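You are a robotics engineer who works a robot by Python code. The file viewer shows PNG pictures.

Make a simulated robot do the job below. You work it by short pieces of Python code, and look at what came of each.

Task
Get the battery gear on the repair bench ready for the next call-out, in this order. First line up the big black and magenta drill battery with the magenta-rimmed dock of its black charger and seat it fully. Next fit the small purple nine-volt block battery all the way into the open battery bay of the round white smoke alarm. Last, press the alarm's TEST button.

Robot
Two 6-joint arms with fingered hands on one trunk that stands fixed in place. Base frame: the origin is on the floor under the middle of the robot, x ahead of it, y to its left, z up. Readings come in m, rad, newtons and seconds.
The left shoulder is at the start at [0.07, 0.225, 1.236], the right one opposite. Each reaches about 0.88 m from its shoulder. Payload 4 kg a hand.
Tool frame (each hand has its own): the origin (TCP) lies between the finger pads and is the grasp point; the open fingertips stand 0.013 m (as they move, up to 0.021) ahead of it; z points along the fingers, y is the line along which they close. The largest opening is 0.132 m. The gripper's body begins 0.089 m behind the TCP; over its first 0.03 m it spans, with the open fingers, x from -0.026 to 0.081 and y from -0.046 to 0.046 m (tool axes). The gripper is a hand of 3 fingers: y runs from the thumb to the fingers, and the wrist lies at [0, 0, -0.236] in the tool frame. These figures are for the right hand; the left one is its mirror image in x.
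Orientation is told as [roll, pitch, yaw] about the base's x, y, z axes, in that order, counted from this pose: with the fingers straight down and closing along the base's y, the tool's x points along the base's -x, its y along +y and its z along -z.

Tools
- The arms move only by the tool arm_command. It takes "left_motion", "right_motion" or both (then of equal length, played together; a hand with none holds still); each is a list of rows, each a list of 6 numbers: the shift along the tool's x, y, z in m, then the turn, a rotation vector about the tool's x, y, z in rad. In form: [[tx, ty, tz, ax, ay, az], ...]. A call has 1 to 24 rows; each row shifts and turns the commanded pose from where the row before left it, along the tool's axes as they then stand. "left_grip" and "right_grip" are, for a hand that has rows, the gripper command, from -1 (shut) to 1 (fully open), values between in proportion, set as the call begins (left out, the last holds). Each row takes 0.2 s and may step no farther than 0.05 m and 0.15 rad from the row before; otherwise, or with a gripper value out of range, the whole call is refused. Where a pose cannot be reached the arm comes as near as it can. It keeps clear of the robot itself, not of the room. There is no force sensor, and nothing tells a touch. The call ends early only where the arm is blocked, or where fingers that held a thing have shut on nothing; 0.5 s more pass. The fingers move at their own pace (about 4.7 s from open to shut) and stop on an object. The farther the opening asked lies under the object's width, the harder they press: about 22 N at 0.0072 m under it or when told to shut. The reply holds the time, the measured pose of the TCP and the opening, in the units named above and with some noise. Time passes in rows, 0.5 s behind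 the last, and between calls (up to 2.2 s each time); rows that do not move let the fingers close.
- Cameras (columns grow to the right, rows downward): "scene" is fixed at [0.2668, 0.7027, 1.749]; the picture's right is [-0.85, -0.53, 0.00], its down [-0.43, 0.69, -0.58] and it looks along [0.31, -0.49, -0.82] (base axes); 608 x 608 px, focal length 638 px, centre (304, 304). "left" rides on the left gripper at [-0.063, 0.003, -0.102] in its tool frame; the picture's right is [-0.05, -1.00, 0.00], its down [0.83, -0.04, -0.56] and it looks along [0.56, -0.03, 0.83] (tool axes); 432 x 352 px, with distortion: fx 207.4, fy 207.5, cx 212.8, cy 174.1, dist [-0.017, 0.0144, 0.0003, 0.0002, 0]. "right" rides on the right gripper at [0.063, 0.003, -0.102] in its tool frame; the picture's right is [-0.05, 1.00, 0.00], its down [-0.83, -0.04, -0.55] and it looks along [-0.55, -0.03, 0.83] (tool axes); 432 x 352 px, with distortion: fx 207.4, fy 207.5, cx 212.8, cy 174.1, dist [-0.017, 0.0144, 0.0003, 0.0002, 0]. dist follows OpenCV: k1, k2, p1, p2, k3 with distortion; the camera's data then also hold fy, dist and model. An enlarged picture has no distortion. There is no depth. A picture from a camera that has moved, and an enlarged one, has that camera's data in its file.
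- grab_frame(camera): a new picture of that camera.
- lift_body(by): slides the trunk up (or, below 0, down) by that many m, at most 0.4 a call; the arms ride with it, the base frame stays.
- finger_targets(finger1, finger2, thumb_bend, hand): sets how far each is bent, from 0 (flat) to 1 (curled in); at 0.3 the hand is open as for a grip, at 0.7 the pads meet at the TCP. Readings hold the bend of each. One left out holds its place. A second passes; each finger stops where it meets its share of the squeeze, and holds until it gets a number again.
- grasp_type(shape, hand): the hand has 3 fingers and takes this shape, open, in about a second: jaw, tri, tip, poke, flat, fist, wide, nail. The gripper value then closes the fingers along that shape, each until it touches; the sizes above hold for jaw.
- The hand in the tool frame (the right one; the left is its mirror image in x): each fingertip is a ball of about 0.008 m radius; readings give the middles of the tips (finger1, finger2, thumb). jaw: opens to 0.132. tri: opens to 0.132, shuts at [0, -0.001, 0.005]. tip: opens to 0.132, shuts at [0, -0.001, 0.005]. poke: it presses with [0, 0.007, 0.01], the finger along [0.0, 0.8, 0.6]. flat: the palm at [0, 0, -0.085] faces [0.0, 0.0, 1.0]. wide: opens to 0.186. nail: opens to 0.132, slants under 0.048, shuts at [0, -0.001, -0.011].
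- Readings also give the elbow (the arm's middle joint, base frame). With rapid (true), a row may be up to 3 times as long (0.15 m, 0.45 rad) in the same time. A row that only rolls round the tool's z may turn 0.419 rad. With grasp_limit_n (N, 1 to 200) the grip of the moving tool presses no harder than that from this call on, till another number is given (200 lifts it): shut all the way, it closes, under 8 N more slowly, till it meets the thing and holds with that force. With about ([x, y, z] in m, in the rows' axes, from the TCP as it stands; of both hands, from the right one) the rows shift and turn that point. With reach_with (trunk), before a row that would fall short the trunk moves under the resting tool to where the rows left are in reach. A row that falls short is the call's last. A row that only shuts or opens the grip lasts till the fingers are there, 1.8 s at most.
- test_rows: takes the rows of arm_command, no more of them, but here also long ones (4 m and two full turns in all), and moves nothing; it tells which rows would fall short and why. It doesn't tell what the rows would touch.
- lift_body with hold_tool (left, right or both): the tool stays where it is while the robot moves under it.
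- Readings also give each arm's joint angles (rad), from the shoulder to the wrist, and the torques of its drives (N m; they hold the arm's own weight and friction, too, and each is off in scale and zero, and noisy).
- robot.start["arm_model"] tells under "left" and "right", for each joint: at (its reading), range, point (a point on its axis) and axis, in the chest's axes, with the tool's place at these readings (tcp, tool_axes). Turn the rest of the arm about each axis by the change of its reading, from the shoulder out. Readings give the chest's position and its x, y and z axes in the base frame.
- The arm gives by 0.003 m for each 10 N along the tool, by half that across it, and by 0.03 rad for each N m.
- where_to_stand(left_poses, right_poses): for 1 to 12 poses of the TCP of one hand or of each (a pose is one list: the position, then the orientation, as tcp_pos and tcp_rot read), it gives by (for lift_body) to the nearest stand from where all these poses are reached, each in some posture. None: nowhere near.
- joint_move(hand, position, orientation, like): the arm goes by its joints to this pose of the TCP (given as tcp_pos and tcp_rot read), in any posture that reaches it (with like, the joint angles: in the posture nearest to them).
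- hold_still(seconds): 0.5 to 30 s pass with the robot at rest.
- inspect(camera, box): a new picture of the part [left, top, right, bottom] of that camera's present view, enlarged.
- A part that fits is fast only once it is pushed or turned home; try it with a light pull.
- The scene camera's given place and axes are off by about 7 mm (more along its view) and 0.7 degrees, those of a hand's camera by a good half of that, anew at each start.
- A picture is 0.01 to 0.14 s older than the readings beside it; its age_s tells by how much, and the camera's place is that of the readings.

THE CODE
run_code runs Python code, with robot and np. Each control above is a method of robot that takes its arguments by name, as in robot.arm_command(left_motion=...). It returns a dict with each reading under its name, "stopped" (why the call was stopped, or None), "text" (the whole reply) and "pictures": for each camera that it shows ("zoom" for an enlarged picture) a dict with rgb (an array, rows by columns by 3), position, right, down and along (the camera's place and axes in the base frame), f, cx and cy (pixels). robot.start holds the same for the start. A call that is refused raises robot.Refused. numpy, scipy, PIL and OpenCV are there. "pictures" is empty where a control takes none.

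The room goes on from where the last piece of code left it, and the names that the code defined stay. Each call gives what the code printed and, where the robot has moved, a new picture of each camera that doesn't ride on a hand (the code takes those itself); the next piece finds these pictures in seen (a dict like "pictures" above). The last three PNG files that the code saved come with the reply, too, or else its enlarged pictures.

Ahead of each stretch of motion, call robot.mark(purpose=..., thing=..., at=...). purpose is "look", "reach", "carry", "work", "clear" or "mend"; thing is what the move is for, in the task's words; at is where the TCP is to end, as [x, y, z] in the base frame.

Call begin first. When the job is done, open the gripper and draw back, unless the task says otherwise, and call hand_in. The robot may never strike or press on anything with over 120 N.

Request:
begin()

```text
The code runs in /workdir/runs/start0.
time: 0.0
left_tcp_pos: [0.6599, 0.2244, 1.1123]
left_tcp_rot: [0.001, 0.0, 0.0]
left_opening: 0.1319
left_shape: jaw
left_bend: [0.3, 0.3, 0.3]
left_fingertips: [[-0.0114, 0.0737, 0.0045], [0.0122, 0.0744, 0.0049], [0.0001, -0.0753, 0.0044]]
left_joint angles: [2.332, 0.0, 0.0, 1.096, 0.0, -1.218, 1.571]
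left_joint torques: [18.76, -1.21, -0.56, -7.81, -0.01, 0.03, 0.0]
left_elbow: [0.3245, 0.2266, 1.4357]
right_tcp_pos: [0.6603, -0.2246, 1.1127]
right_tcp_rot: [-0.001, 0.0, 0.0]
right_opening: 0.1318
right_shape: jaw
right_bend: [0.3, 0.3, 0.3]
right_fingertips: [[0.0123, 0.0732, 0.0048], [-0.0124, 0.0741, 0.0052], [-0.0002, -0.0749, 0.0042]]
right_joint angles: [2.332, 0.0, 0.0, 1.096, 0.0, -1.216, -1.571]
right_joint torques: [19.75, -0.08, -1.43, -6.18, -0.22, -0.2, -0.21]
right_elbow: [0.3223, -0.2224, 1.4374]
trunk travel left (down, up): [-0.769, 0.071]
chest position: [0.0233, -0.0011, 1.2353]
chest axes: [[0.9998, 0.0, -0.0194], [0.0, 1.0, 0.0], [0.0194, 0.0, 0.9998]]
at 0 s; pictures: scene
```

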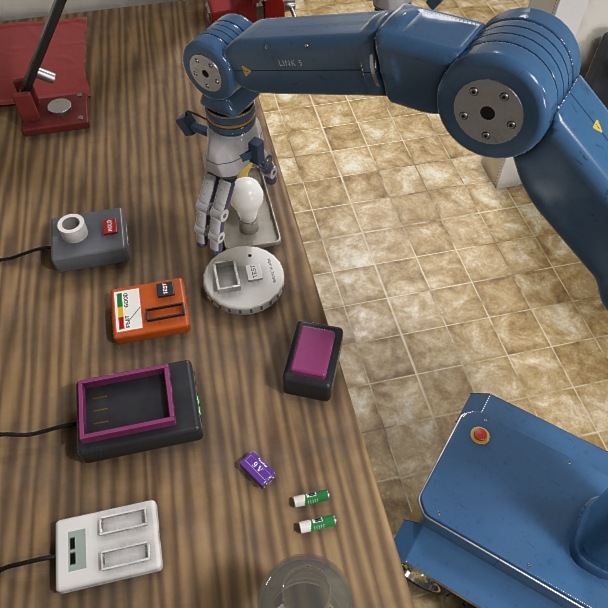

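```python
import numpy as np, cv2
from PIL import Image
print(robot.start.keys())
print(robot.start['arm_model'])
p=robot.start['pictures']['scene']
print({k:v for k,v in p.items() if k!='rgb'})
l=robot.grab_frame(camera='left'); print(l['text']); print({k:v for k,v in l['pictures']['left'].items() if k!='rgb'})
r=robot.grab_frame(camera='right')
L0=l['pictures']['left']; R0=r['pictures']['right']
Image.fromarray(L0['rgb']).resize((1296,1056),Image.LANCZOS).save('l0.png')
Image.fromarray(R0['rgb']).resize((1296,1056),Image.LANCZOS).save('r0.png')
Image.fromarray(p['rgb']).resize((1216,1216),Image.LANCZOS).save('s0.png')
```

```text
dict_keys(['stopped', 'text', 'time', 'left_tcp_pos', 'left_tcp_rot', 'left_opening', 'left_shape', 'left_bend', 'left_fingertips', 'left_joint angles', 'left_joint torques', 'left_elbow', 'right_tcp_pos', 'right_tcp_rot', 'right_opening', 'right_shape', 'right_bend', 'right_fingertips', 'right_joint angles', 'right_joint torques', 'right_elbow', 'trunk travel left (down, up)', 'chest position', 'chest axes', 'pictures', 'arm_model'])
{'left': {'at': [2.33211, 0.0, 0.0, 1.09554, 0.00035, -1.21807, 1.57027], 'range': [[-1.15192, 2.96706], [-0.40143, 2.56563], [0.0, 0.0], [0.03491, 2.51327], [-2.86234, 2.86234], [-2.00713, 2.00713], [-3.00197, 3.00197]], 'point': [[0.0461, 0.155, 0.0013], [0.0461, 0.225, 0.0013], [0.1148, 0.225, 0.0694], [0.2963, 0.225, 0.207], [0.4022, 0.225, 0.2041], [0.6075, 0.225, 0.1372], [0.6095, 0.225, 0.0823]], 'axis': [[0.0, -1.0, 0.0], [-0.7038, 0.0, 0.7104], [0.0, 0.0, 0.0], [0.0, 1.0, 0.0], [-0.9508, 0.0, 0.3097], [0.0001, -1.0, 0.0004], [-0.0378, 0.0003, 0.9993]], 'slides': [False, False, False, False, False, False, False], 'tcp': [0.6164, 0.2249, -0.0989], 'tool_axes': [[-0.9993, 0.0003, -0.0378], [0.0004, 1.0, -0.0003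], [0.0378, -0.0003, -0.9993]]}, 'right': {'at': [2.33193, 0.0, 0.0, 1.09572, 0.00017, -1.21719, -1.57115], 'range': [[-1.15192, 2.96706], [-0.40143, 2.56563], [0.0, 0.0], [0.03491, 2.51327], [-2.86234, 2.86234], [-2.00713, 2.00713], [-3.00197, 3.00197]], 'point': [[0.0461, -0.155, 0.0013], [0.0461, -0.225, 0.0013], [0.1148, -0.225, 0.0694], [0.2964, -0.225, 0.207], [0.4023, -0.225, 0.204], [0.6075, -0.225, 0.1371], [0.6096, -0.225, 0.0821]], 'axis': [[0.0, -1.0, 0.0], [0.7036, 0.0, -0.7106], [0.0, 0.0, 0.0], [0.0, 1.0, 0.0], [0.9507, 0.0, -0.3101], [-0.0001, -1.0, -0.0002], [0.0384, 0.0002, -0.9993]], 'slides': [False, False, False, False, False, False, False], 'tcp': [0.6165, -0.225, -0.0991], 'tool_axes': [[-0.9993, -0.0002, -0.0384], [-0.0002, 1.0, 0.0002], [0.0384, 0.0002, -0.9993]]}}
{'position': array([0.2668, 0.7027, 1.749 ]), 'right': array([-0.8478, -0.5303,  0.    ]), 'down': array([-0.4323,  0.6911, -0.5792]), 'along': array([ 0.3072, -0.491 , -0.8152]), 'f': 637.5, 'cx': 304.0, 'cy': 304.0, 'age_s': 0.055}
taken
{'position': array([0.723 , 0.2274, 1.2136]), 'right': array([ 5.270e-02, -9.986e-01,  6.000e-04]), 'down': array([-0.8293, -0.0434,  0.5571]), 'along': array([-0.5563, -0.0298, -0.8304]), 'f': 207.4, 'cx': 212.8, 'cy': 174.1, 'fy': 207.5, 'dist': array([-0.017 ,  0.0144,  0.0003,  0.0002,  0.    ]), 'model': 'radial', 'age_s': 0.029}
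at 0 s; pictures: l0.png, r0.png, s0.png
```

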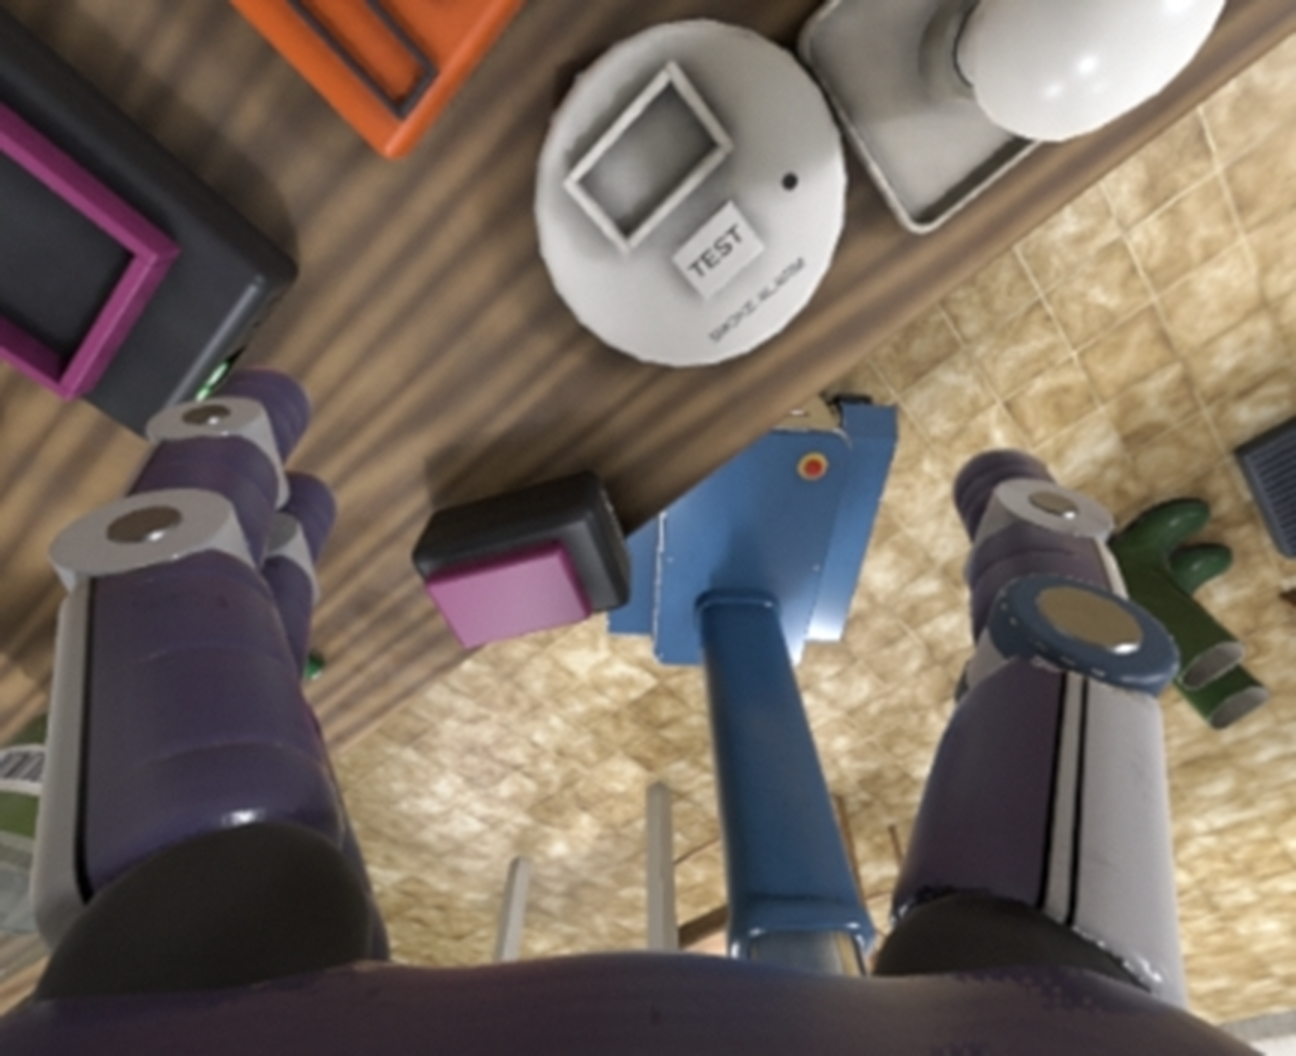

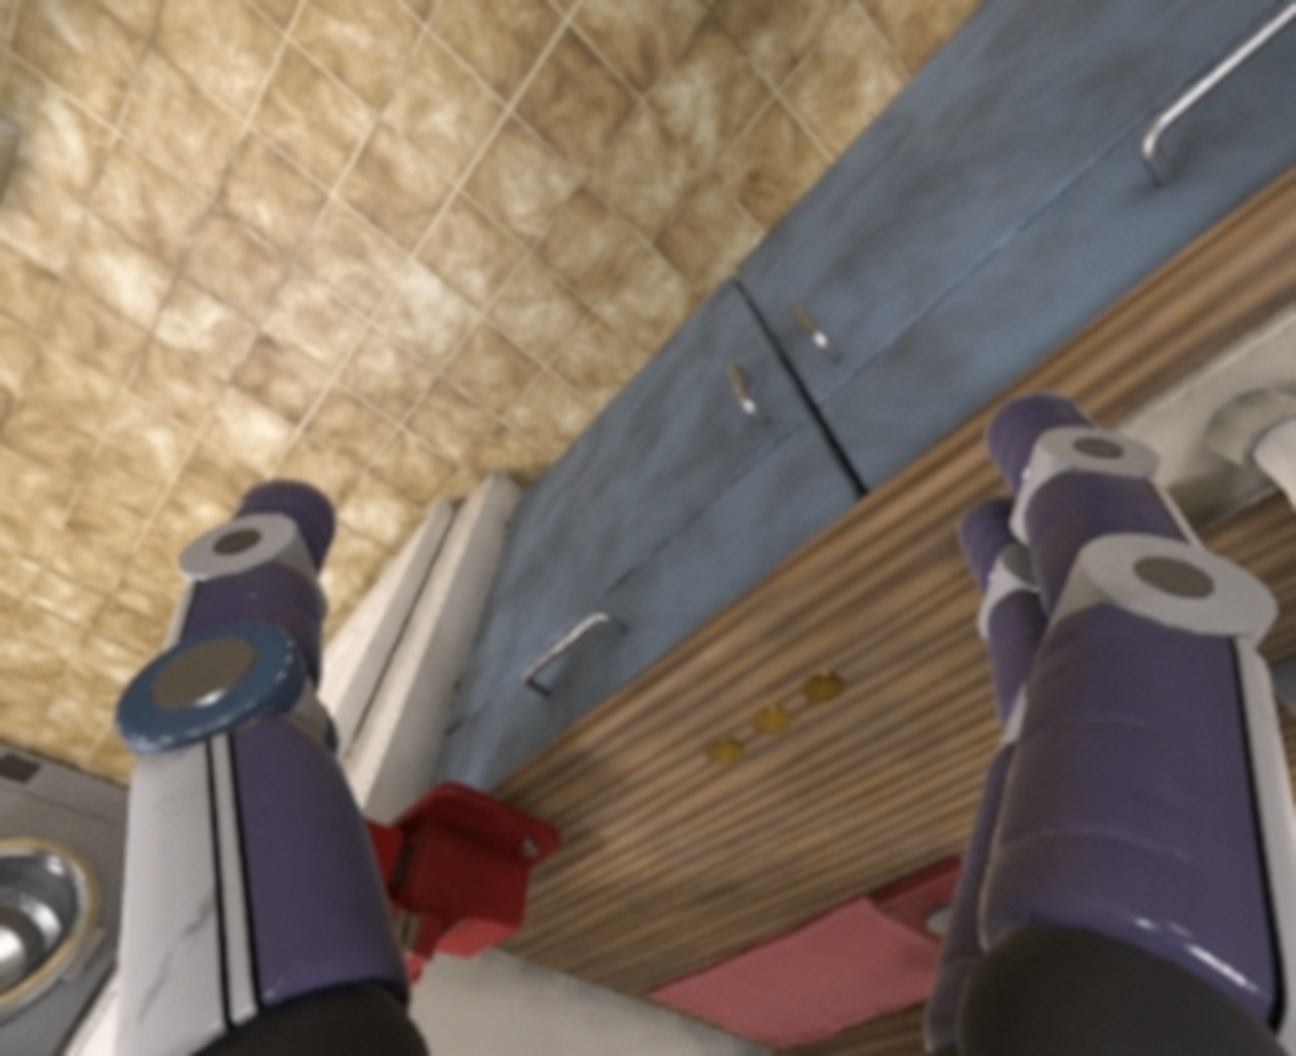

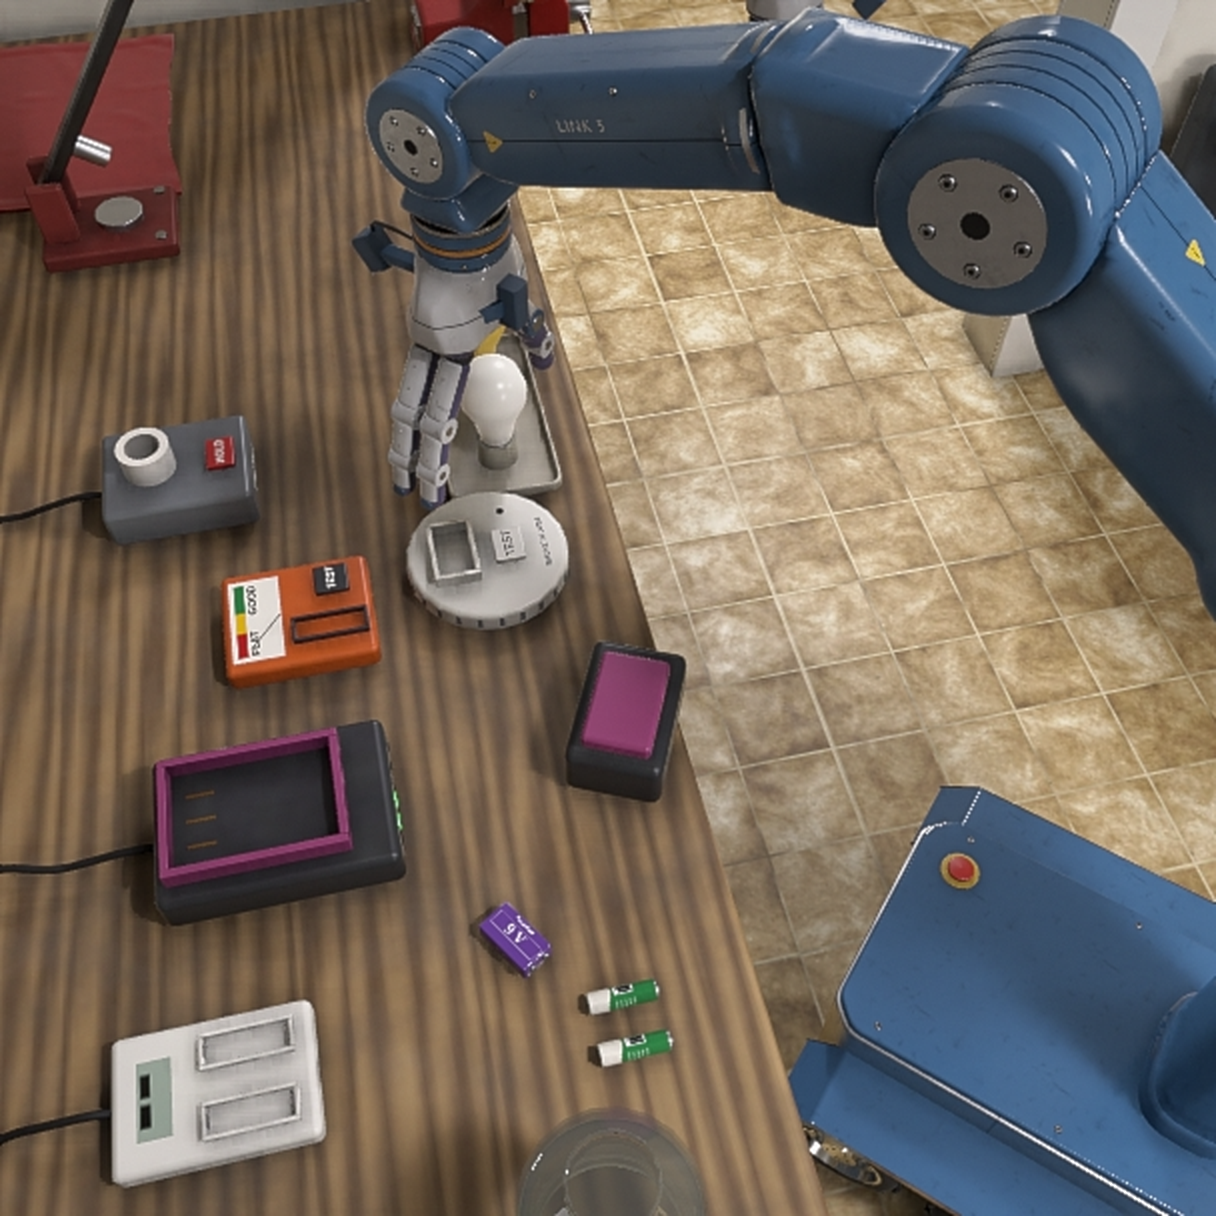

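```python
Z={}
def zoom(name,cam,box,save=True):
    r=robot.inspect(camera=cam,box=box)
    p=r['pictures']['zoom']; Z[name]=p
    print(name,p['rgb'].shape,{k:(np.round(v,4) if not isinstance(v,str) else v) for k,v in p.items() if k!='rgb'})
    if save: Image.fromarray(p['rgb']).save(name+'.png')
    return p
zoom('s_db','scene',[262,310,362,410]);zoom('s_dock','scene',[65,340,215,490]);zoom('s_9v','scene',[228,440,288,500]);
```

```text
s_db (608, 608, 3) {'position': array([0.2668, 0.7027, 1.749 ]), 'right': array([-0.8478, -0.5303,  0.    ]), 'down': array([-0.4323,  0.6911, -0.5792]), 'along': array([ 0.3072, -0.491 , -0.8152]), 'f': np.float64(3875.9), 'cx': np.float64(255.4), 'cy': np.float64(-36.5), 'age_s': np.float64(0.055)}
s_dock (608, 608, 3) {'position': array([0.2668, 0.7027, 1.749 ]), 'right': array([-0.8478, -0.5303,  0.    ]), 'down': array([-0.4323,  0.6911, -0.5792]), 'along': array([ 0.3072, -0.491 , -0.8152]), 'f': np.float64(2583.9), 'cx': np.float64(968.7), 'cy': np.float64(-145.9), 'age_s': np.float64(0.055)}
s_9v (608, 608, 3) {'position': array([0.2668, 0.7027, 1.749 ]), 'right': array([-0.8478, -0.5303,  0.    ]), 'down': array([-0.4323,  0.6911, -0.5792]), 'along': array([ 0.3072, -0.491 , -0.8152]), 'f': np.float64(6459.8), 'cx': np.float64(770.1), 'cy': np.float64(-1378.1), 'age_s': np.float64(0.055)}
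at 0 s; pictures: s_db.png, s_dock.png, s_9v.png
```

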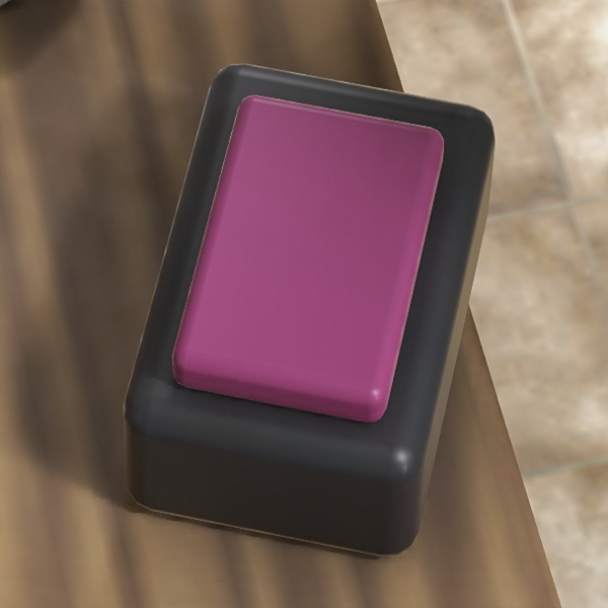

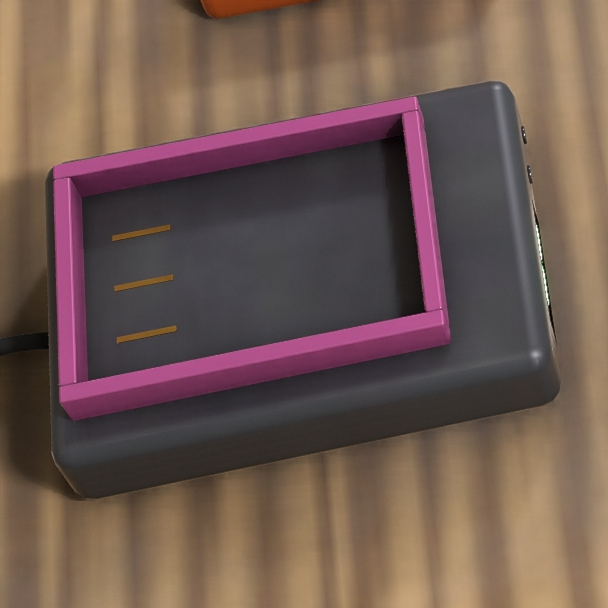

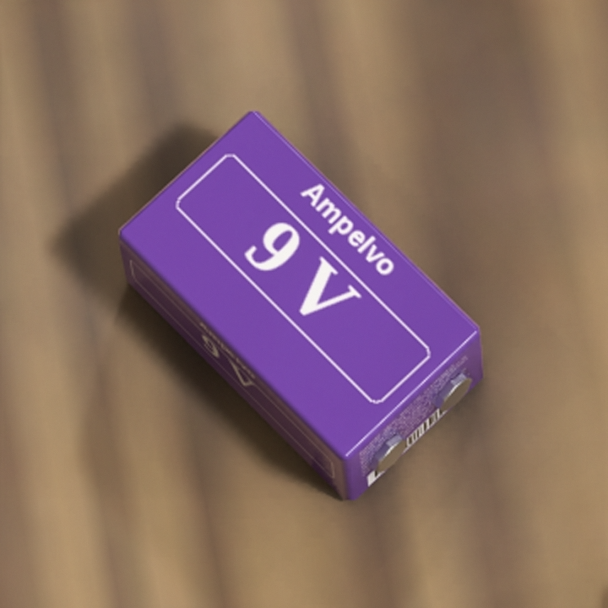

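```python
zoom('s_al','scene',[195,230,295,330]);zoom('l_al','left',[170,0,295,125]);zoom('l_db','left',[125,140,225,240]);
```

```text
s_al (608, 608, 3) {'position': array([0.2668, 0.7027, 1.749 ]), 'right': array([-0.8478, -0.5303,  0.    ]), 'down': array([-0.4323,  0.6911, -0.5792]), 'along': array([ 0.3072, -0.491 , -0.8152]), 'f': np.float64(3875.9), 'cx': np.float64(662.7), 'cy': np.float64(449.9), 'age_s': np.float64(0.055)}
l_al (349, 432, 3) {'position': array([0.723 , 0.2274, 1.2136]), 'right': array([ 5.270e-02, -9.986e-01,  6.000e-04]), 'down': array([-0.8293, -0.0434,  0.5571]), 'along': array([-0.5563, -0.0298, -0.8304]), 'f': np.float64(576.1), 'cx': np.float64(160.9), 'cy': np.float64(485.9), 'age_s': np.float64(0.029)}
l_db (349, 432, 3) {'position': array([0.723 , 0.2274, 1.2136]), 'right': array([ 5.270e-02, -9.986e-01,  6.000e-04]), 'down': array([-0.8293, -0.0434,  0.5571]), 'along': array([-0.5563, -0.0298, -0.8304]), 'f': np.float64(722.4), 'cx': np.float64(348.2), 'cy': np.float64(118.9), 'age_s': np.float64(0.029)}
at 0 s; pictures: s_al.png, l_al.png, l_db.png
```

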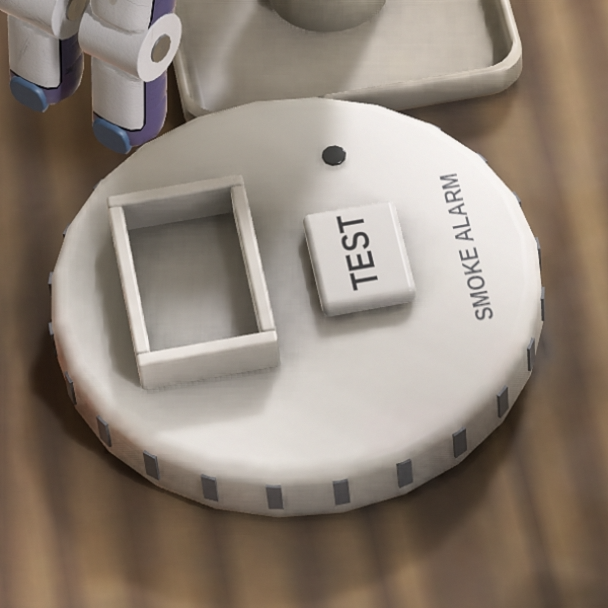

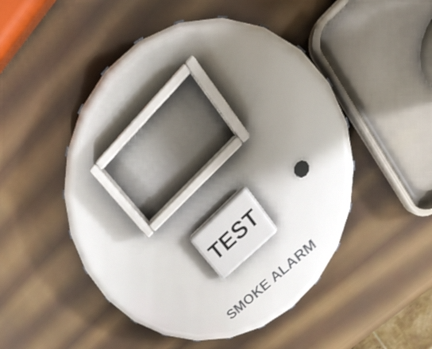

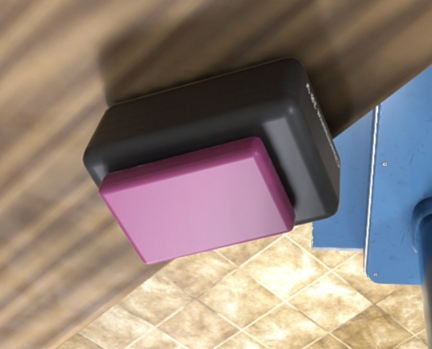

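```python
zoom('l_dock','left',[0,20,130,150]);zoom('l_bay','left',[180,15,260,95]);zoom('s_bay','scene',[207,252,267,312]);
```

```text
l_dock (349, 432, 3) {'position': array([0.723 , 0.2274, 1.2136]), 'right': array([ 5.270e-02, -9.986e-01,  6.000e-04]), 'down': array([-0.8293, -0.0434,  0.5571]), 'along': array([-0.5563, -0.0298, -0.8304]), 'f': np.float64(554.4), 'cx': np.float64(595.7), 'cy': np.float64(413.9), 'age_s': np.float64(0.029)}
l_bay (349, 432, 3) {'position': array([0.723 , 0.2274, 1.2136]), 'right': array([ 5.270e-02, -9.986e-01,  6.000e-04]), 'down': array([-0.8293, -0.0434,  0.5571]), 'along': array([-0.5563, -0.0298, -0.8304]), 'f': np.float64(897.7), 'cx': np.float64(184.7), 'cy': np.float64(692.4), 'age_s': np.float64(0.029)}
s_bay (608, 608, 3) {'position': array([0.2668, 0.7027, 1.749 ]), 'right': array([-0.8478, -0.5303,  0.    ]), 'down': array([-0.4323,  0.6911, -0.5792]), 'along': array([ 0.3072, -0.491 , -0.8152]), 'f': np.float64(6459.8), 'cx': np.float64(982.9), 'cy': np.float64(526.9), 'age_s': np.float64(0.055)}
at 0 s; pictures: l_dock.png, l_bay.png, s_bay.png
```

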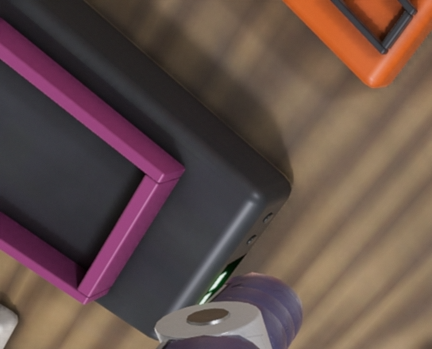

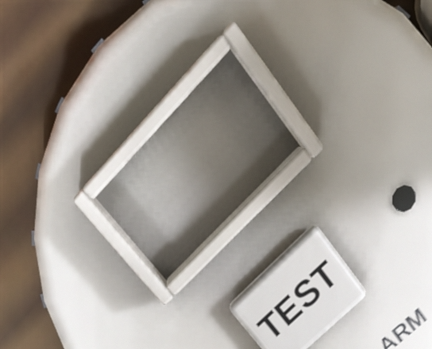

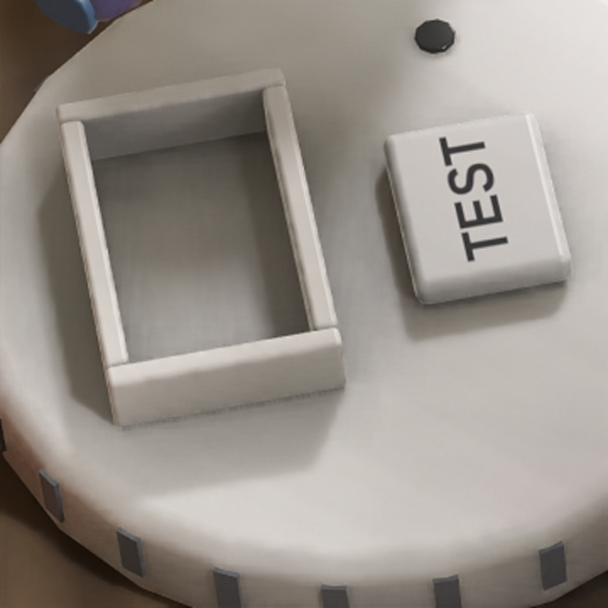

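```python
from scipy.spatial.transform import Rotation as Rot
from scipy.optimize import least_squares
np.set_printoptions(precision=4,suppress=True,linewidth=150)
def ray(p,uv):
    u,v=uv
    if 'dist' in p and p.get('dist') is not None:
        K=np.array([[p['f'],0,p['cx']],[0,p.get('fy',p['f']),p['cy']],[0,0,1]])
        x,y=cv2.undistortPoints(np.array([[[u,v]]],float),K,np.array(p['dist']))[0,0]
    else:
        x=(u-p['cx'])/p['f'];y=(v-p['cy'])/p['f']
    d=x*np.array(p['right'])+y*np.array(p['down'])+np.array(p['along'])
    return np.array(p['position']),d/np.linalg.norm(d)
def proj(p,X):
    X=np.atleast_2d(X)-p['position']
    x=X@p['right'];y=X@p['down'];z=X@p['along']
    x=x/z;y=y/z
    if 'dist' in p and p.get('dist') is not None:
        k1,k2,p1,p2,k3=p['dist'];r2=x*x+y*y
        c=1+k1*r2+k2*r2*r2+k3*r2**3
        x,y=x*c+2*p1*x*y+p2*(r2+2*x*x), y*c+p1*(r2+2*y*y)+2*p2*x*y
    return np.stack([x*p['f']+p['cx'],y*p.get('fy',p['f'])+p['cy']],1)
def onz(p,uv,z):
    o,d=ray(p,uv);return o+d*(z-o[2])/d[2]
def tri(*obs):
    A=np.zeros((3,3));b=np.zeros(3);rs=[]
    for p,uv in obs:
        o,d=ray(p,uv);M=np.eye(3)-np.outer(d,d);A+=M;b+=M@o;rs.append((o,M))
    X=np.linalg.solve(A,b)
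    return X,[round(float(np.linalg.norm(M@(X-o))),4) for o,M in rs]
for a,b in [((82,121),(231,47)),((263,90),(302,147)),((316,331),(167,283)),((128,363),(95,199)),((435,35),(403,198)),((480,198),(297,299))]:
    print(tri((Z['s_bay'],a),(Z['l_bay'],b)))
print('dock')
for a,b in [((417,97),(186,171)),((402,114),(146,174)),((426,312),(79,289))]:
    print(tri((Z['s_dock'],a),(Z['l_dock'],b)))
print('db')
for a,b in [((246,98),(256,150)),((440,131),(290,230)),((378,396),(145,263)),((177,358),(101,190))]:
    print(tri((Z['s_db'],a),(Z['l_db'],b)))
print('db bottom',tri((Z['s_db'],(133,503)),(Z['l_db'],(108,108))))
```

```text
(array([0.7357, 0.2193, 0.9367]), [0.0044, 0.0044])
(array([0.7149, 0.199 , 0.9378]), [0.0041, 0.0041])
(array([0.68  , 0.2331, 0.9359]), [0.0043, 0.0043])
(array([0.7006, 0.2538, 0.9357]), [0.0049, 0.0049])
(array([0.7035, 0.1684, 0.9284]), [0.0039, 0.0039])
(array([0.6763, 0.1948, 0.9314]), [0.0037, 0.0037])
dock
(array([0.6716, 0.4114, 0.9493]), [0.0075, 0.0075])
(array([0.6696, 0.4231, 0.9564]), [0.0056, 0.0056])
(array([0.6145, 0.4774, 0.9559]), [0.0061, 0.0061])
db
(array([0.5413, 0.2607, 0.9644]), [0.0047, 0.0047])
(array([0.4969, 0.2452, 0.9656]), [0.0039, 0.0039])
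(array([0.4717, 0.3146, 0.9647]), [0.0045, 0.0045])
(array([0.5158, 0.3301, 0.964 ]), [0.0052, 0.0052])
db bottom (array([0.5212, 0.3424, 0.9061]), [0.0055, 0.0055])
at 0 s; pictures: none, as the robot has not moved
```

```python
def quad(p,uvs,z,name=''):
    P=np.array([onz(p,uv,z) for uv in uvs])
    e=[P[(i+1)%4]-P[i] for i in range(4)]
    print(name,'c',P.mean(0),'len',[round(float(np.linalg.norm(x)),4) for x in e],'ang',[round(float(np.degrees(np.arctan2(x[1],x[0]))),1) for x in e])
    return P
quad(Z['s_bay'],[(82,121),(263,90),(316,331),(128,363)],0.9365,'bay s')
quad(Z['l_bay'],[(231,47),(302,147),(167,283),(95,199)],0.9365,'bay l')
quad(Z['s_dock'],[(69,177),(402,114),(426,312),(75,383)],0.955,'dock in')
quad(Z['s_dock'],[(53,166),(417,97),(447,322),(60,401)],0.955,'dock out')
quad(Z['s_db'],[(246,95),(446,129),(386,396),(172,357)],0.965,'db cap')
quad(Z['s_db'],[(220,61),(498,110),(420,470),(119,412)],0.955,'db body')
quad(Z['s_9v'],[(253,110),(480,327),(346,458),(119,232)],0.917,'9v')
def Rtool(rpy): return Rot.from_euler('xyz',rpy).as_matrix()@np.diag([-1,1,-1])
st=robot.start
T=np.array(st['left_tcp_pos']);R=Rtool(st['left_tcp_rot'])
tips=T+np.array(st['left_fingertips'])@R.T
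print(tips)
p=zoom('s_hand','scene',[170,110,310,260],save=False)
im=p['rgb'].copy()
for t in tips:
    uv=proj(p,t)[0];rr=0.008*p['f']/((t-p['position'])@p['along'])
    cv2.circle(im,tuple(int(round(a)) for a in uv),int(rr),(0,255,0),1)
Image.fromarray(im).resize((1216,1216),Image.LANCZOS).save('a.png')
im=cv2.resize(L0['rgb'],None,fx=3,fy=3,interpolation=cv2.INTER_CUBIC)
for t in tips:
    uv=proj(L0,t)[0]*3;rr=3*0.008*L0['f']/((t-L0['position'])@L0['along'])
    cv2.circle(im,tuple(int(round(a)) for a in uv),int(rr),(0,255,0),1)
Image.fromarray(im).save('b.png')
```

```text
bay s c [0.7107 0.2297 0.9365] len [0.0295, 0.0503, 0.0298, 0.0501] ang [-135.4, 135.3, 44.2, -45.1]
bay l c [0.7048 0.223  0.9365] len [0.0289, 0.0489, 0.0286, 0.0492] ang [-134.9, 135.6, 45.6, -44.0]
dock in c [0.6888 0.4932 0.955 ] len [0.1149, 0.0779, 0.1153, 0.0783] ang [-135.4, 135.1, 44.8, -45.2]
dock out c [0.6886 0.4927 0.955 ] len [0.126, 0.0889, 0.1267, 0.0893] ang [-135.3, 135.5, 44.9, -44.9]
db cap c [0.5081 0.2915 0.965 ] len [0.0492, 0.0748, 0.0504, 0.0746] ang [-159.5, 109.8, 20.3, -71.2]
db body c [0.5083 0.2899 0.955 ] len [0.0696, 0.1012, 0.0711, 0.1009] ang [-160.0, 109.8, 19.8, -71.1]
9v c [0.4896 0.4654 0.917 ] len [0.0439, 0.0247, 0.0443, 0.0244] ang [168.1, 78.1, -12.3, -102.8]
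[[0.6713 0.2981 1.1079]
 [0.6477 0.2988 1.1075]
 [0.6598 0.1491 1.1078]]
s_hand (608, 608, 3) {'position': array([0.2668, 0.7027, 1.749 ]), 'right': array([-0.8478, -0.5303,  0.    ]), 'down': array([-0.4323,  0.6911, -0.5792]), 'along': array([ 0.3072, -0.491 , -0.8152]), 'f': np.float64(2583.9), 'cx': np.float64(563.4), 'cy': np.float64(786.3), 'age_s': np.float64(0.055)}
at 0 s; pictures: a.png, b.png
```

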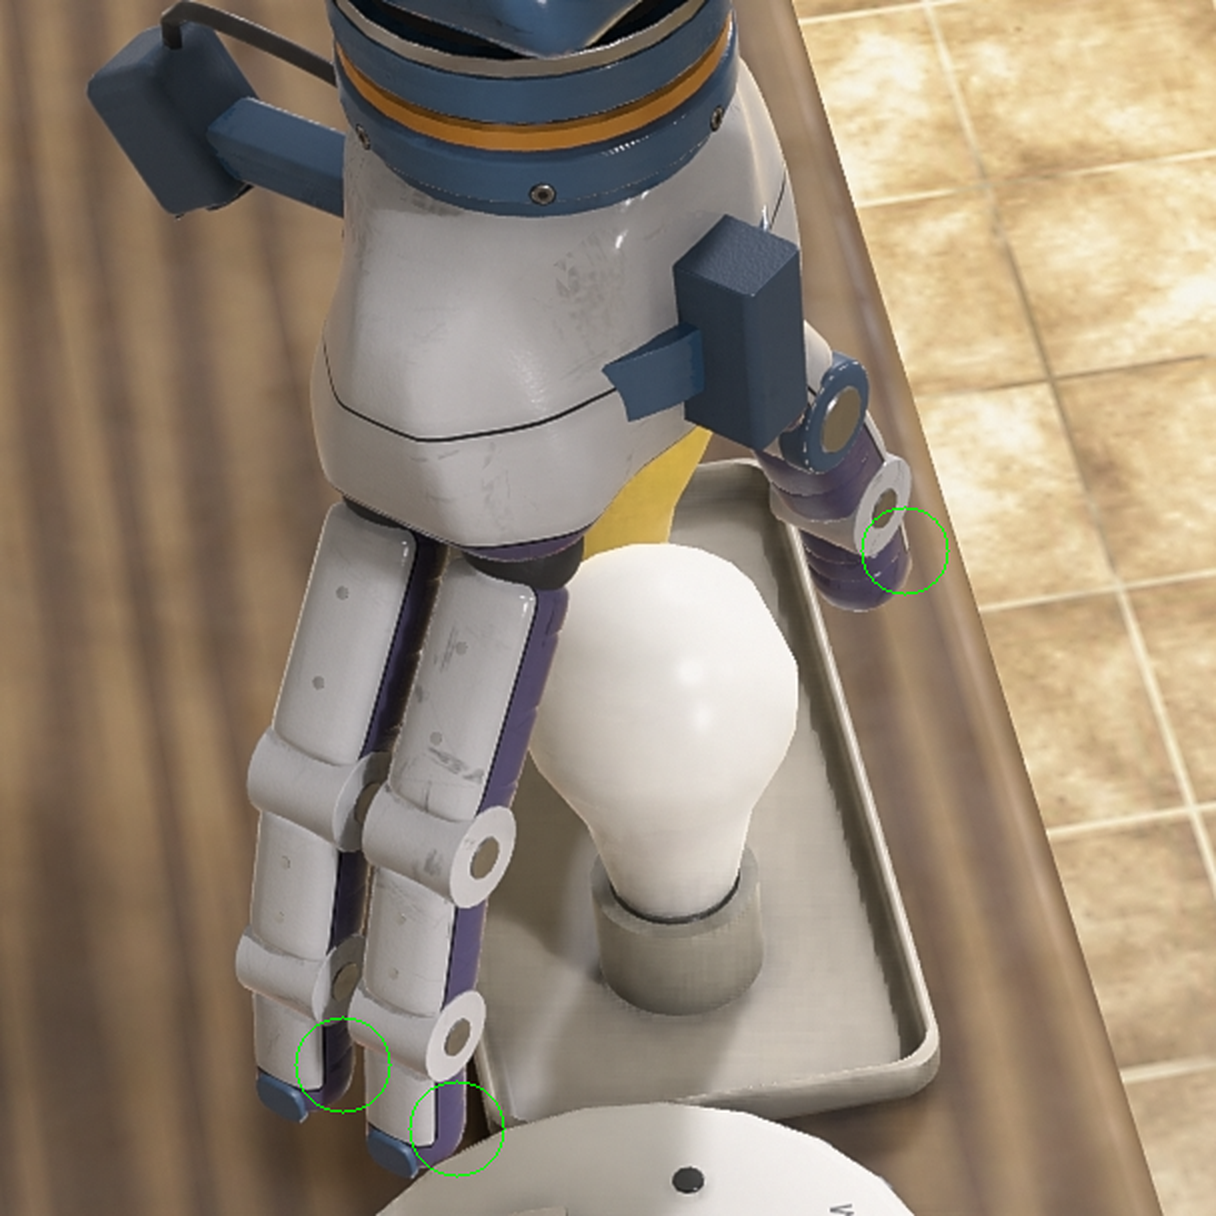

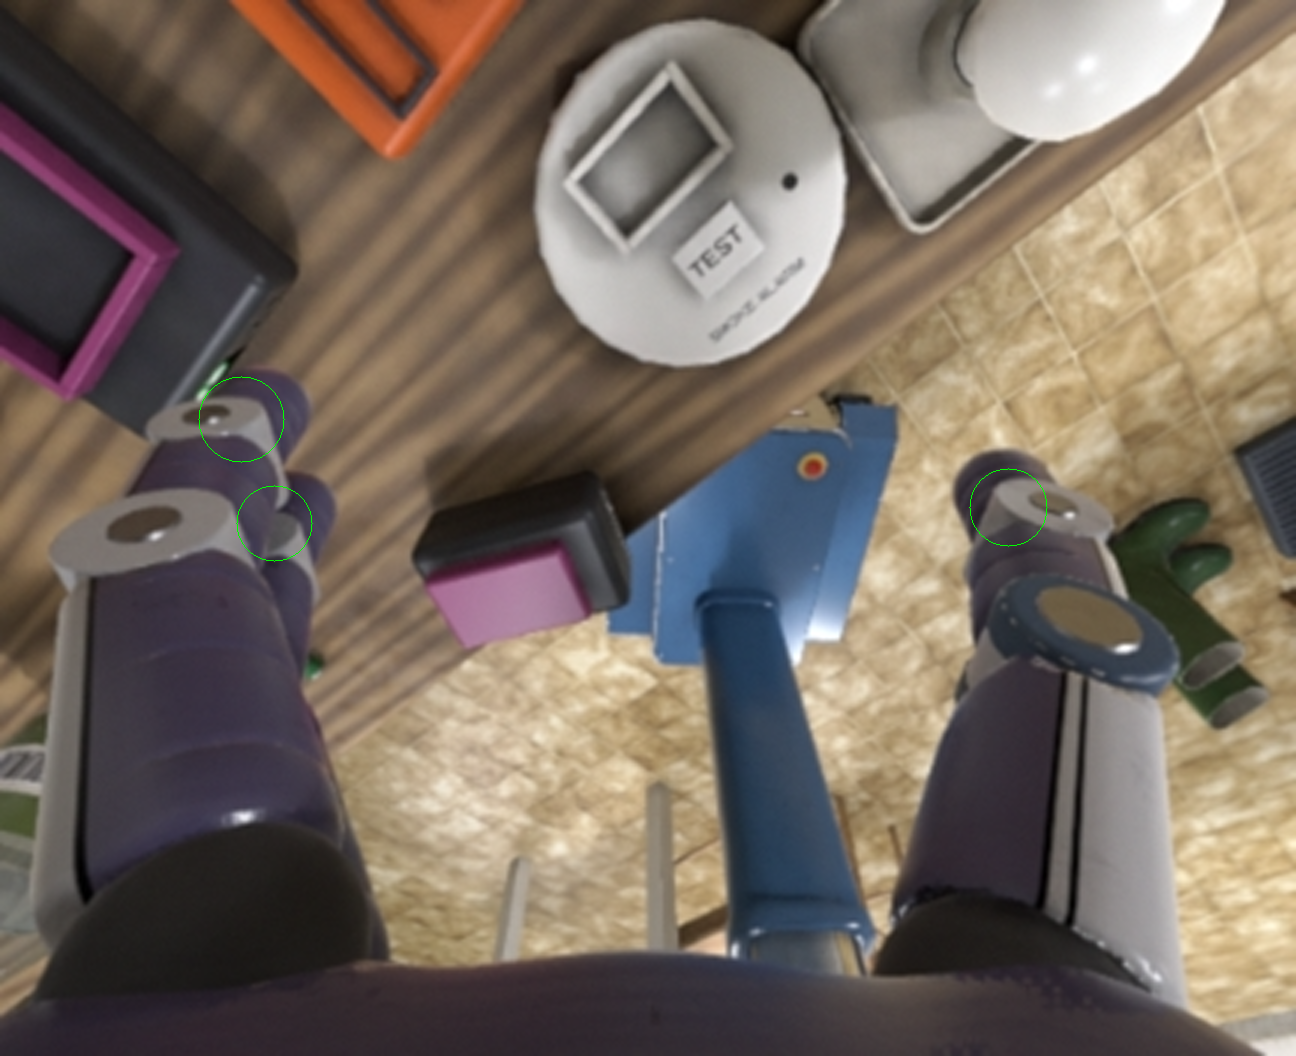

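```python
import time
def mosaic(cam,k=3):
    W,H=(608,608) if cam=='scene' else (432,352)
    w,h=W/k,H/k
    tiles=[]
    n=k+1
    for j in range(n):
        for i in range(n):
            x0=int(round(i*(W-w)/(n-1)));y0=int(round(j*(H-h)/(n-1)))
            tiles.append(robot.inspect(camera=cam,box=[x0,y0,int(x0+w),int(y0+h)])['pictures']['zoom'])
    f=tiles[0]['f']
    cx=max(t['cx']*f/t['f'] for t in tiles);cy=max(t['cy']*f/t['f'] for t in tiles)
    Wo=int(max(cx+(t['rgb'].shape[1]-t['cx'])*f/t['f'] for t in tiles));Ho=int(max(cy+(t['rgb'].shape[0]-t['cy'])*f/t['f'] for t in tiles))
    acc=np.zeros((Ho,Wo,3));ws=np.zeros((Ho,Wo))
    for t in tiles:
        s=f/t['f'];M=np.array([[s,0,cx-0.5-s*(t['cx']-0.5)],[0,s,cy-0.5-s*(t['cy']-0.5)]])
        hh,ww=t['rgb'].shape[:2]
        wt=np.outer(np.minimum(np.arange(hh),np.arange(hh)[::-1]),np.minimum(np.arange(ww),np.arange(ww)[::-1])).astype(np.float32)+1e-3
        a=cv2.warpAffine(t['rgb'].astype(np.float32),M,(Wo,Ho),flags=cv2.INTER_CUBIC,borderMode=cv2.BORDER_REPLICATE);b=cv2.warpAffine(wt,M,(Wo,Ho))
        acc+=a*b[...,None];ws+=b
    out=dict(tiles[0]);out.update(rgb=np.clip(acc/np.maximum(ws,1e-9)[...,None],0,255).astype(np.uint8),f=f,cx=cx,cy=cy)
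    print('pos spread',np.ptp([t['position'] for t in tiles],axis=0),out['rgb'].shape)
    return out
t0=time.time()
M={}
M['L0']=mosaic('left',4);M['S0']=mosaic('scene',3)
print(time.time()-t0)
Image.fromarray(M['L0']['rgb']).save('a.png')
d=np.radians
poses=[[0.503,0.285,1.02,0,0,d(-70)],[0.503,0.285,0.945,0,0,d(-70)],[0.683,0.487,1.04,0,0,d(-135)],[0.683,0.487,0.975,0,0,d(-135)],[0.484,0.46,0.915,0,0,d(-12)],[0.705,0.223,0.94,0,0,d(-45)],[0.673,0.192,0.94,0,0,d(-45)]]
print(robot.where_to_stand(left_poses=poses)['text'])
```

```text
pos spread [0. 0. 0.] (1393, 1712, 3)
pos spread [0. 0. 0.] (1827, 1827, 3)
44.05339550971985
by: None
at 0 s; pictures: scene, a.png
```

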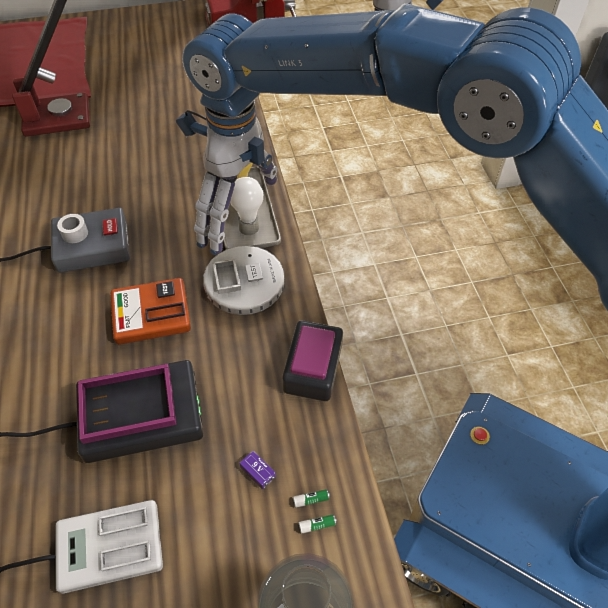

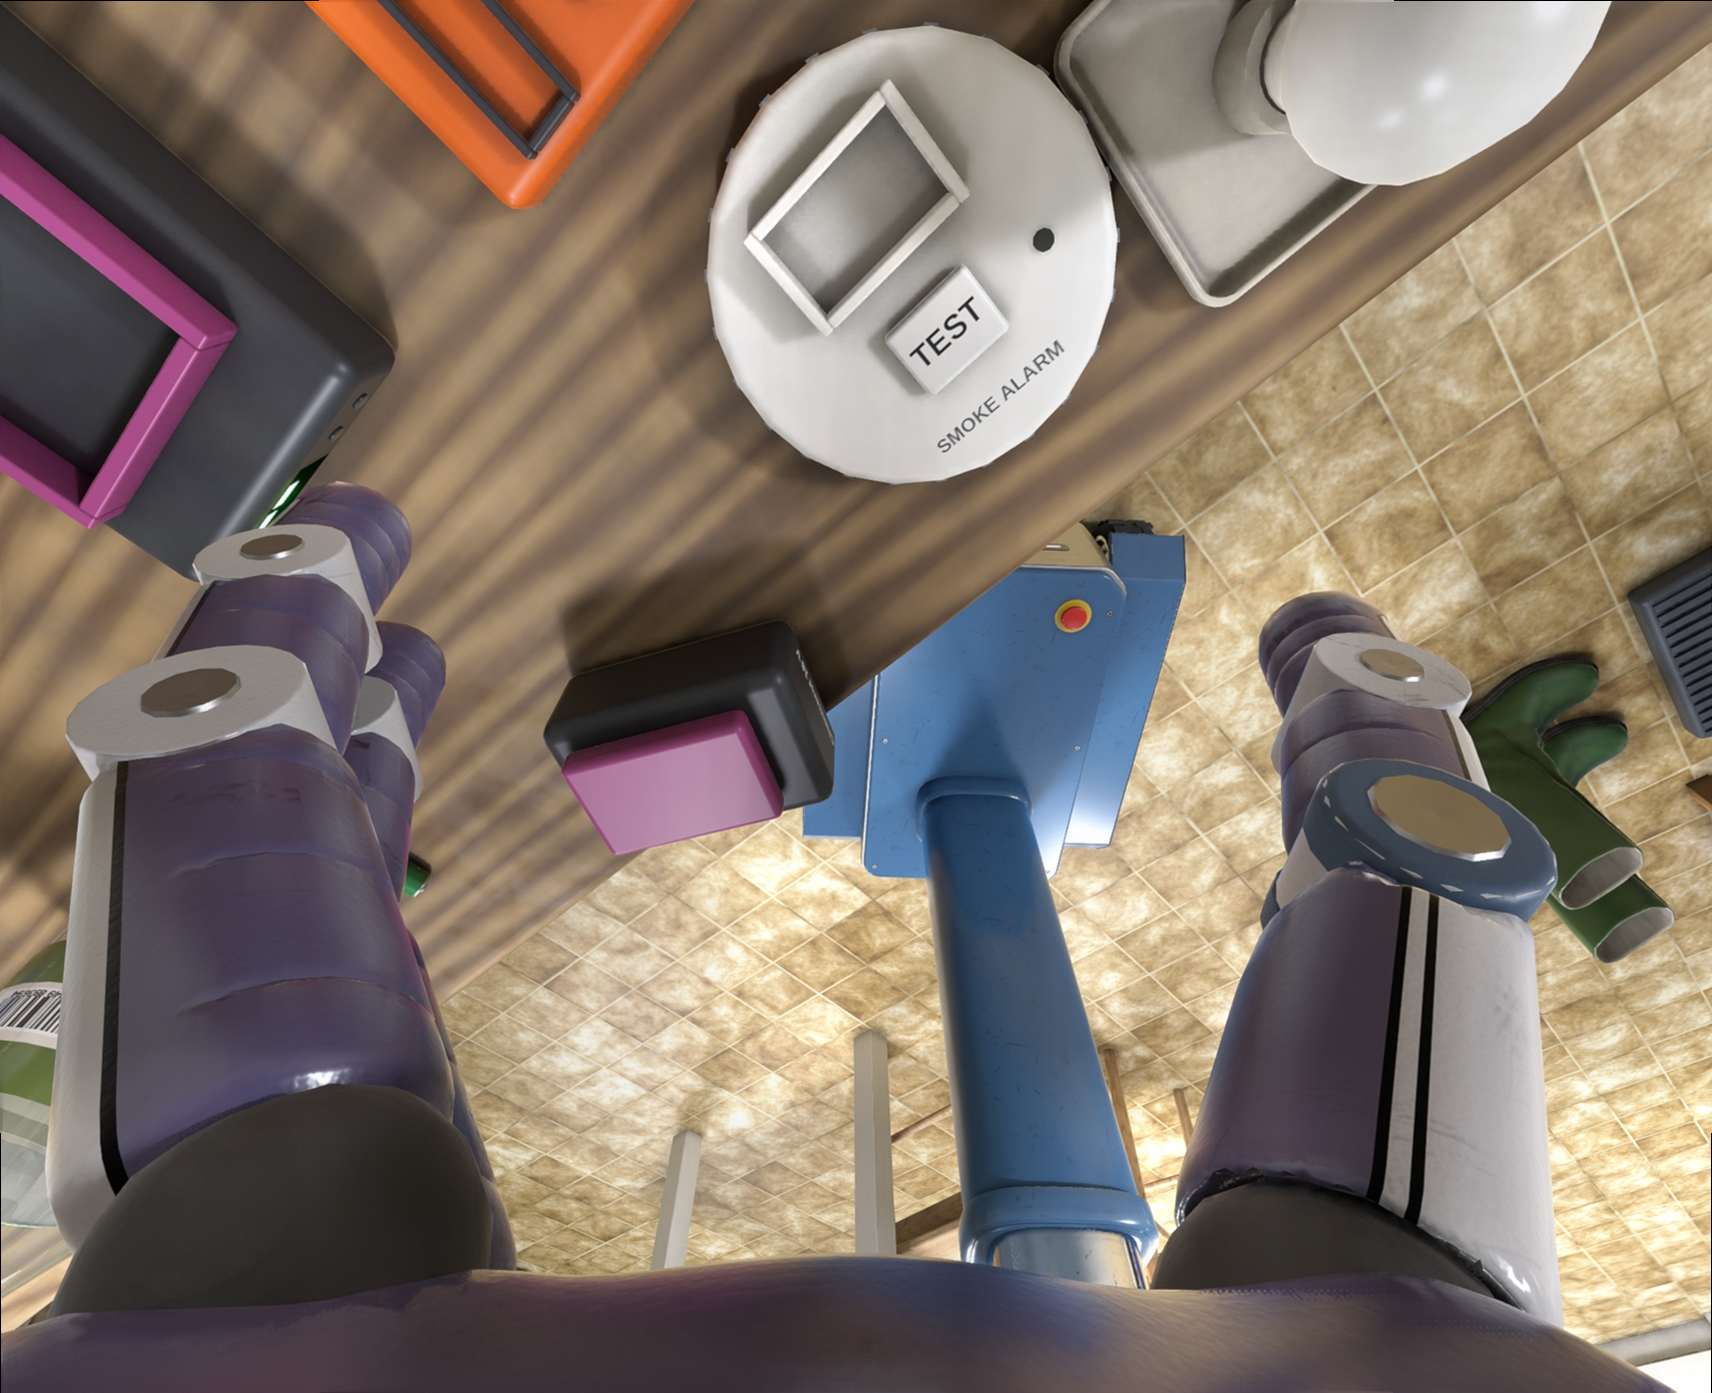

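```python
cmdP=np.array([0.66,0.225,1.1125]);cmdR=Rtool([0,0,0])
def pose(p,yaw,pitch=0,roll=0): return np.array(p,float),Rtool(np.radians([roll,pitch,yaw]))
def rows_from(poses,P=None,R=None):
    P=cmdP if P is None else P;R=cmdR if R is None else R
    rows=[]
    for p,r in poses:
        rows.append([float(x) for x in np.r_[R.T@(p-P),Rot.from_matrix(R.T@r).as_rotvec()]]);P,R=p,r
    return rows
for ps in poses:
    print(np.round(ps,3),robot.where_to_stand(left_poses=[ps])['text'])
print(pose([0,0,0],-135,20)[1][:,2])
for t in (10,15,20):
    print(t,robot.test_rows(left_motion=rows_from([pose([0.503,0.285,1.02],-70,t),pose([0.503,0.285,0.945],-70,t),pose([0.503,0.285,1.04],-70,t),pose([0.683,0.487,1.04],-135,t),pose([0.683,0.487,0.97],-135,t)]))['text'])
for t in (0,-10,-15,-20):
    print(t,robot.test_rows(left_motion=rows_from([pose([0.484,0.46,1.0],-12,t),pose([0.484,0.46,0.915],-12,t),pose([0.484,0.46,1.0],-12,t),pose([0.705,0.223,1.0],-45,t),pose([0.705,0.223,0.935],-45,t)]))['text'])
Image.fromarray(M['S0']['rgb']).save('a.png')
```

```text
[ 0.503  0.285  1.02   0.     0.    -1.222] by: 0.0
[ 0.503  0.285  0.945  0.     0.    -1.222] by: 0.0
[ 0.683  0.487  1.04   0.     0.    -2.356] by: None
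[ 0.683  0.487  0.975  0.     0.    -2.356] by: None
[ 0.484  0.46   0.915  0.     0.    -0.209] by: 0.0
[ 0.705  0.223  0.94   0.     0.    -0.785] by: None
[ 0.673  0.192  0.94   0.     0.    -0.785] by: 0.0
[ 0.2418  0.2418 -0.9397]
10 every row is in reach
left fingertips at the last pose, as now bent (base frame): [[0.727, 0.427, 0.964], [0.743, 0.443, 0.968], [0.63, 0.54, 0.966]]
15 every row is in reach
left fingertips at the last pose, as now bent (base frame): [[0.727, 0.427, 0.963], [0.744, 0.444, 0.969], [0.63, 0.541, 0.966]]
20 every row is in reach
left fingertips at the last pose, as now bent (base frame): [[0.728, 0.428, 0.962], [0.744, 0.444, 0.97], [0.63, 0.541, 0.966]]
0 every row is in reach
left fingertips at the last pose, as now bent (base frame): [[0.765, 0.267, 0.931], [0.748, 0.284, 0.931], [0.651, 0.17, 0.931]]
-10 every row is in reach
left fingertips at the last pose, as now bent (base frame): [[0.766, 0.266, 0.933], [0.749, 0.283, 0.929], [0.652, 0.169, 0.932]]
-15 every row is in reach
left fingertips at the last pose, as now bent (base frame): [[0.766, 0.266, 0.934], [0.749, 0.282, 0.928], [0.652, 0.169, 0.932]]
-20 left hand would fall short: row 1, 3 (row 1: joint 1 at its end (1 is at the shoulder); short by 0.011 m and 0.017 rad; another posture of the arm reaches the last pose; with reach_with the robot looks for a place from which the rows are in reach)
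left fingertips at the last pose, as now bent (base frame): [[0.766, 0.266, 0.935], [0.75, 0.282, 0.927], [0.652, 0.169, 0.932]]
at 0 s; pictures: scene, a.png
```

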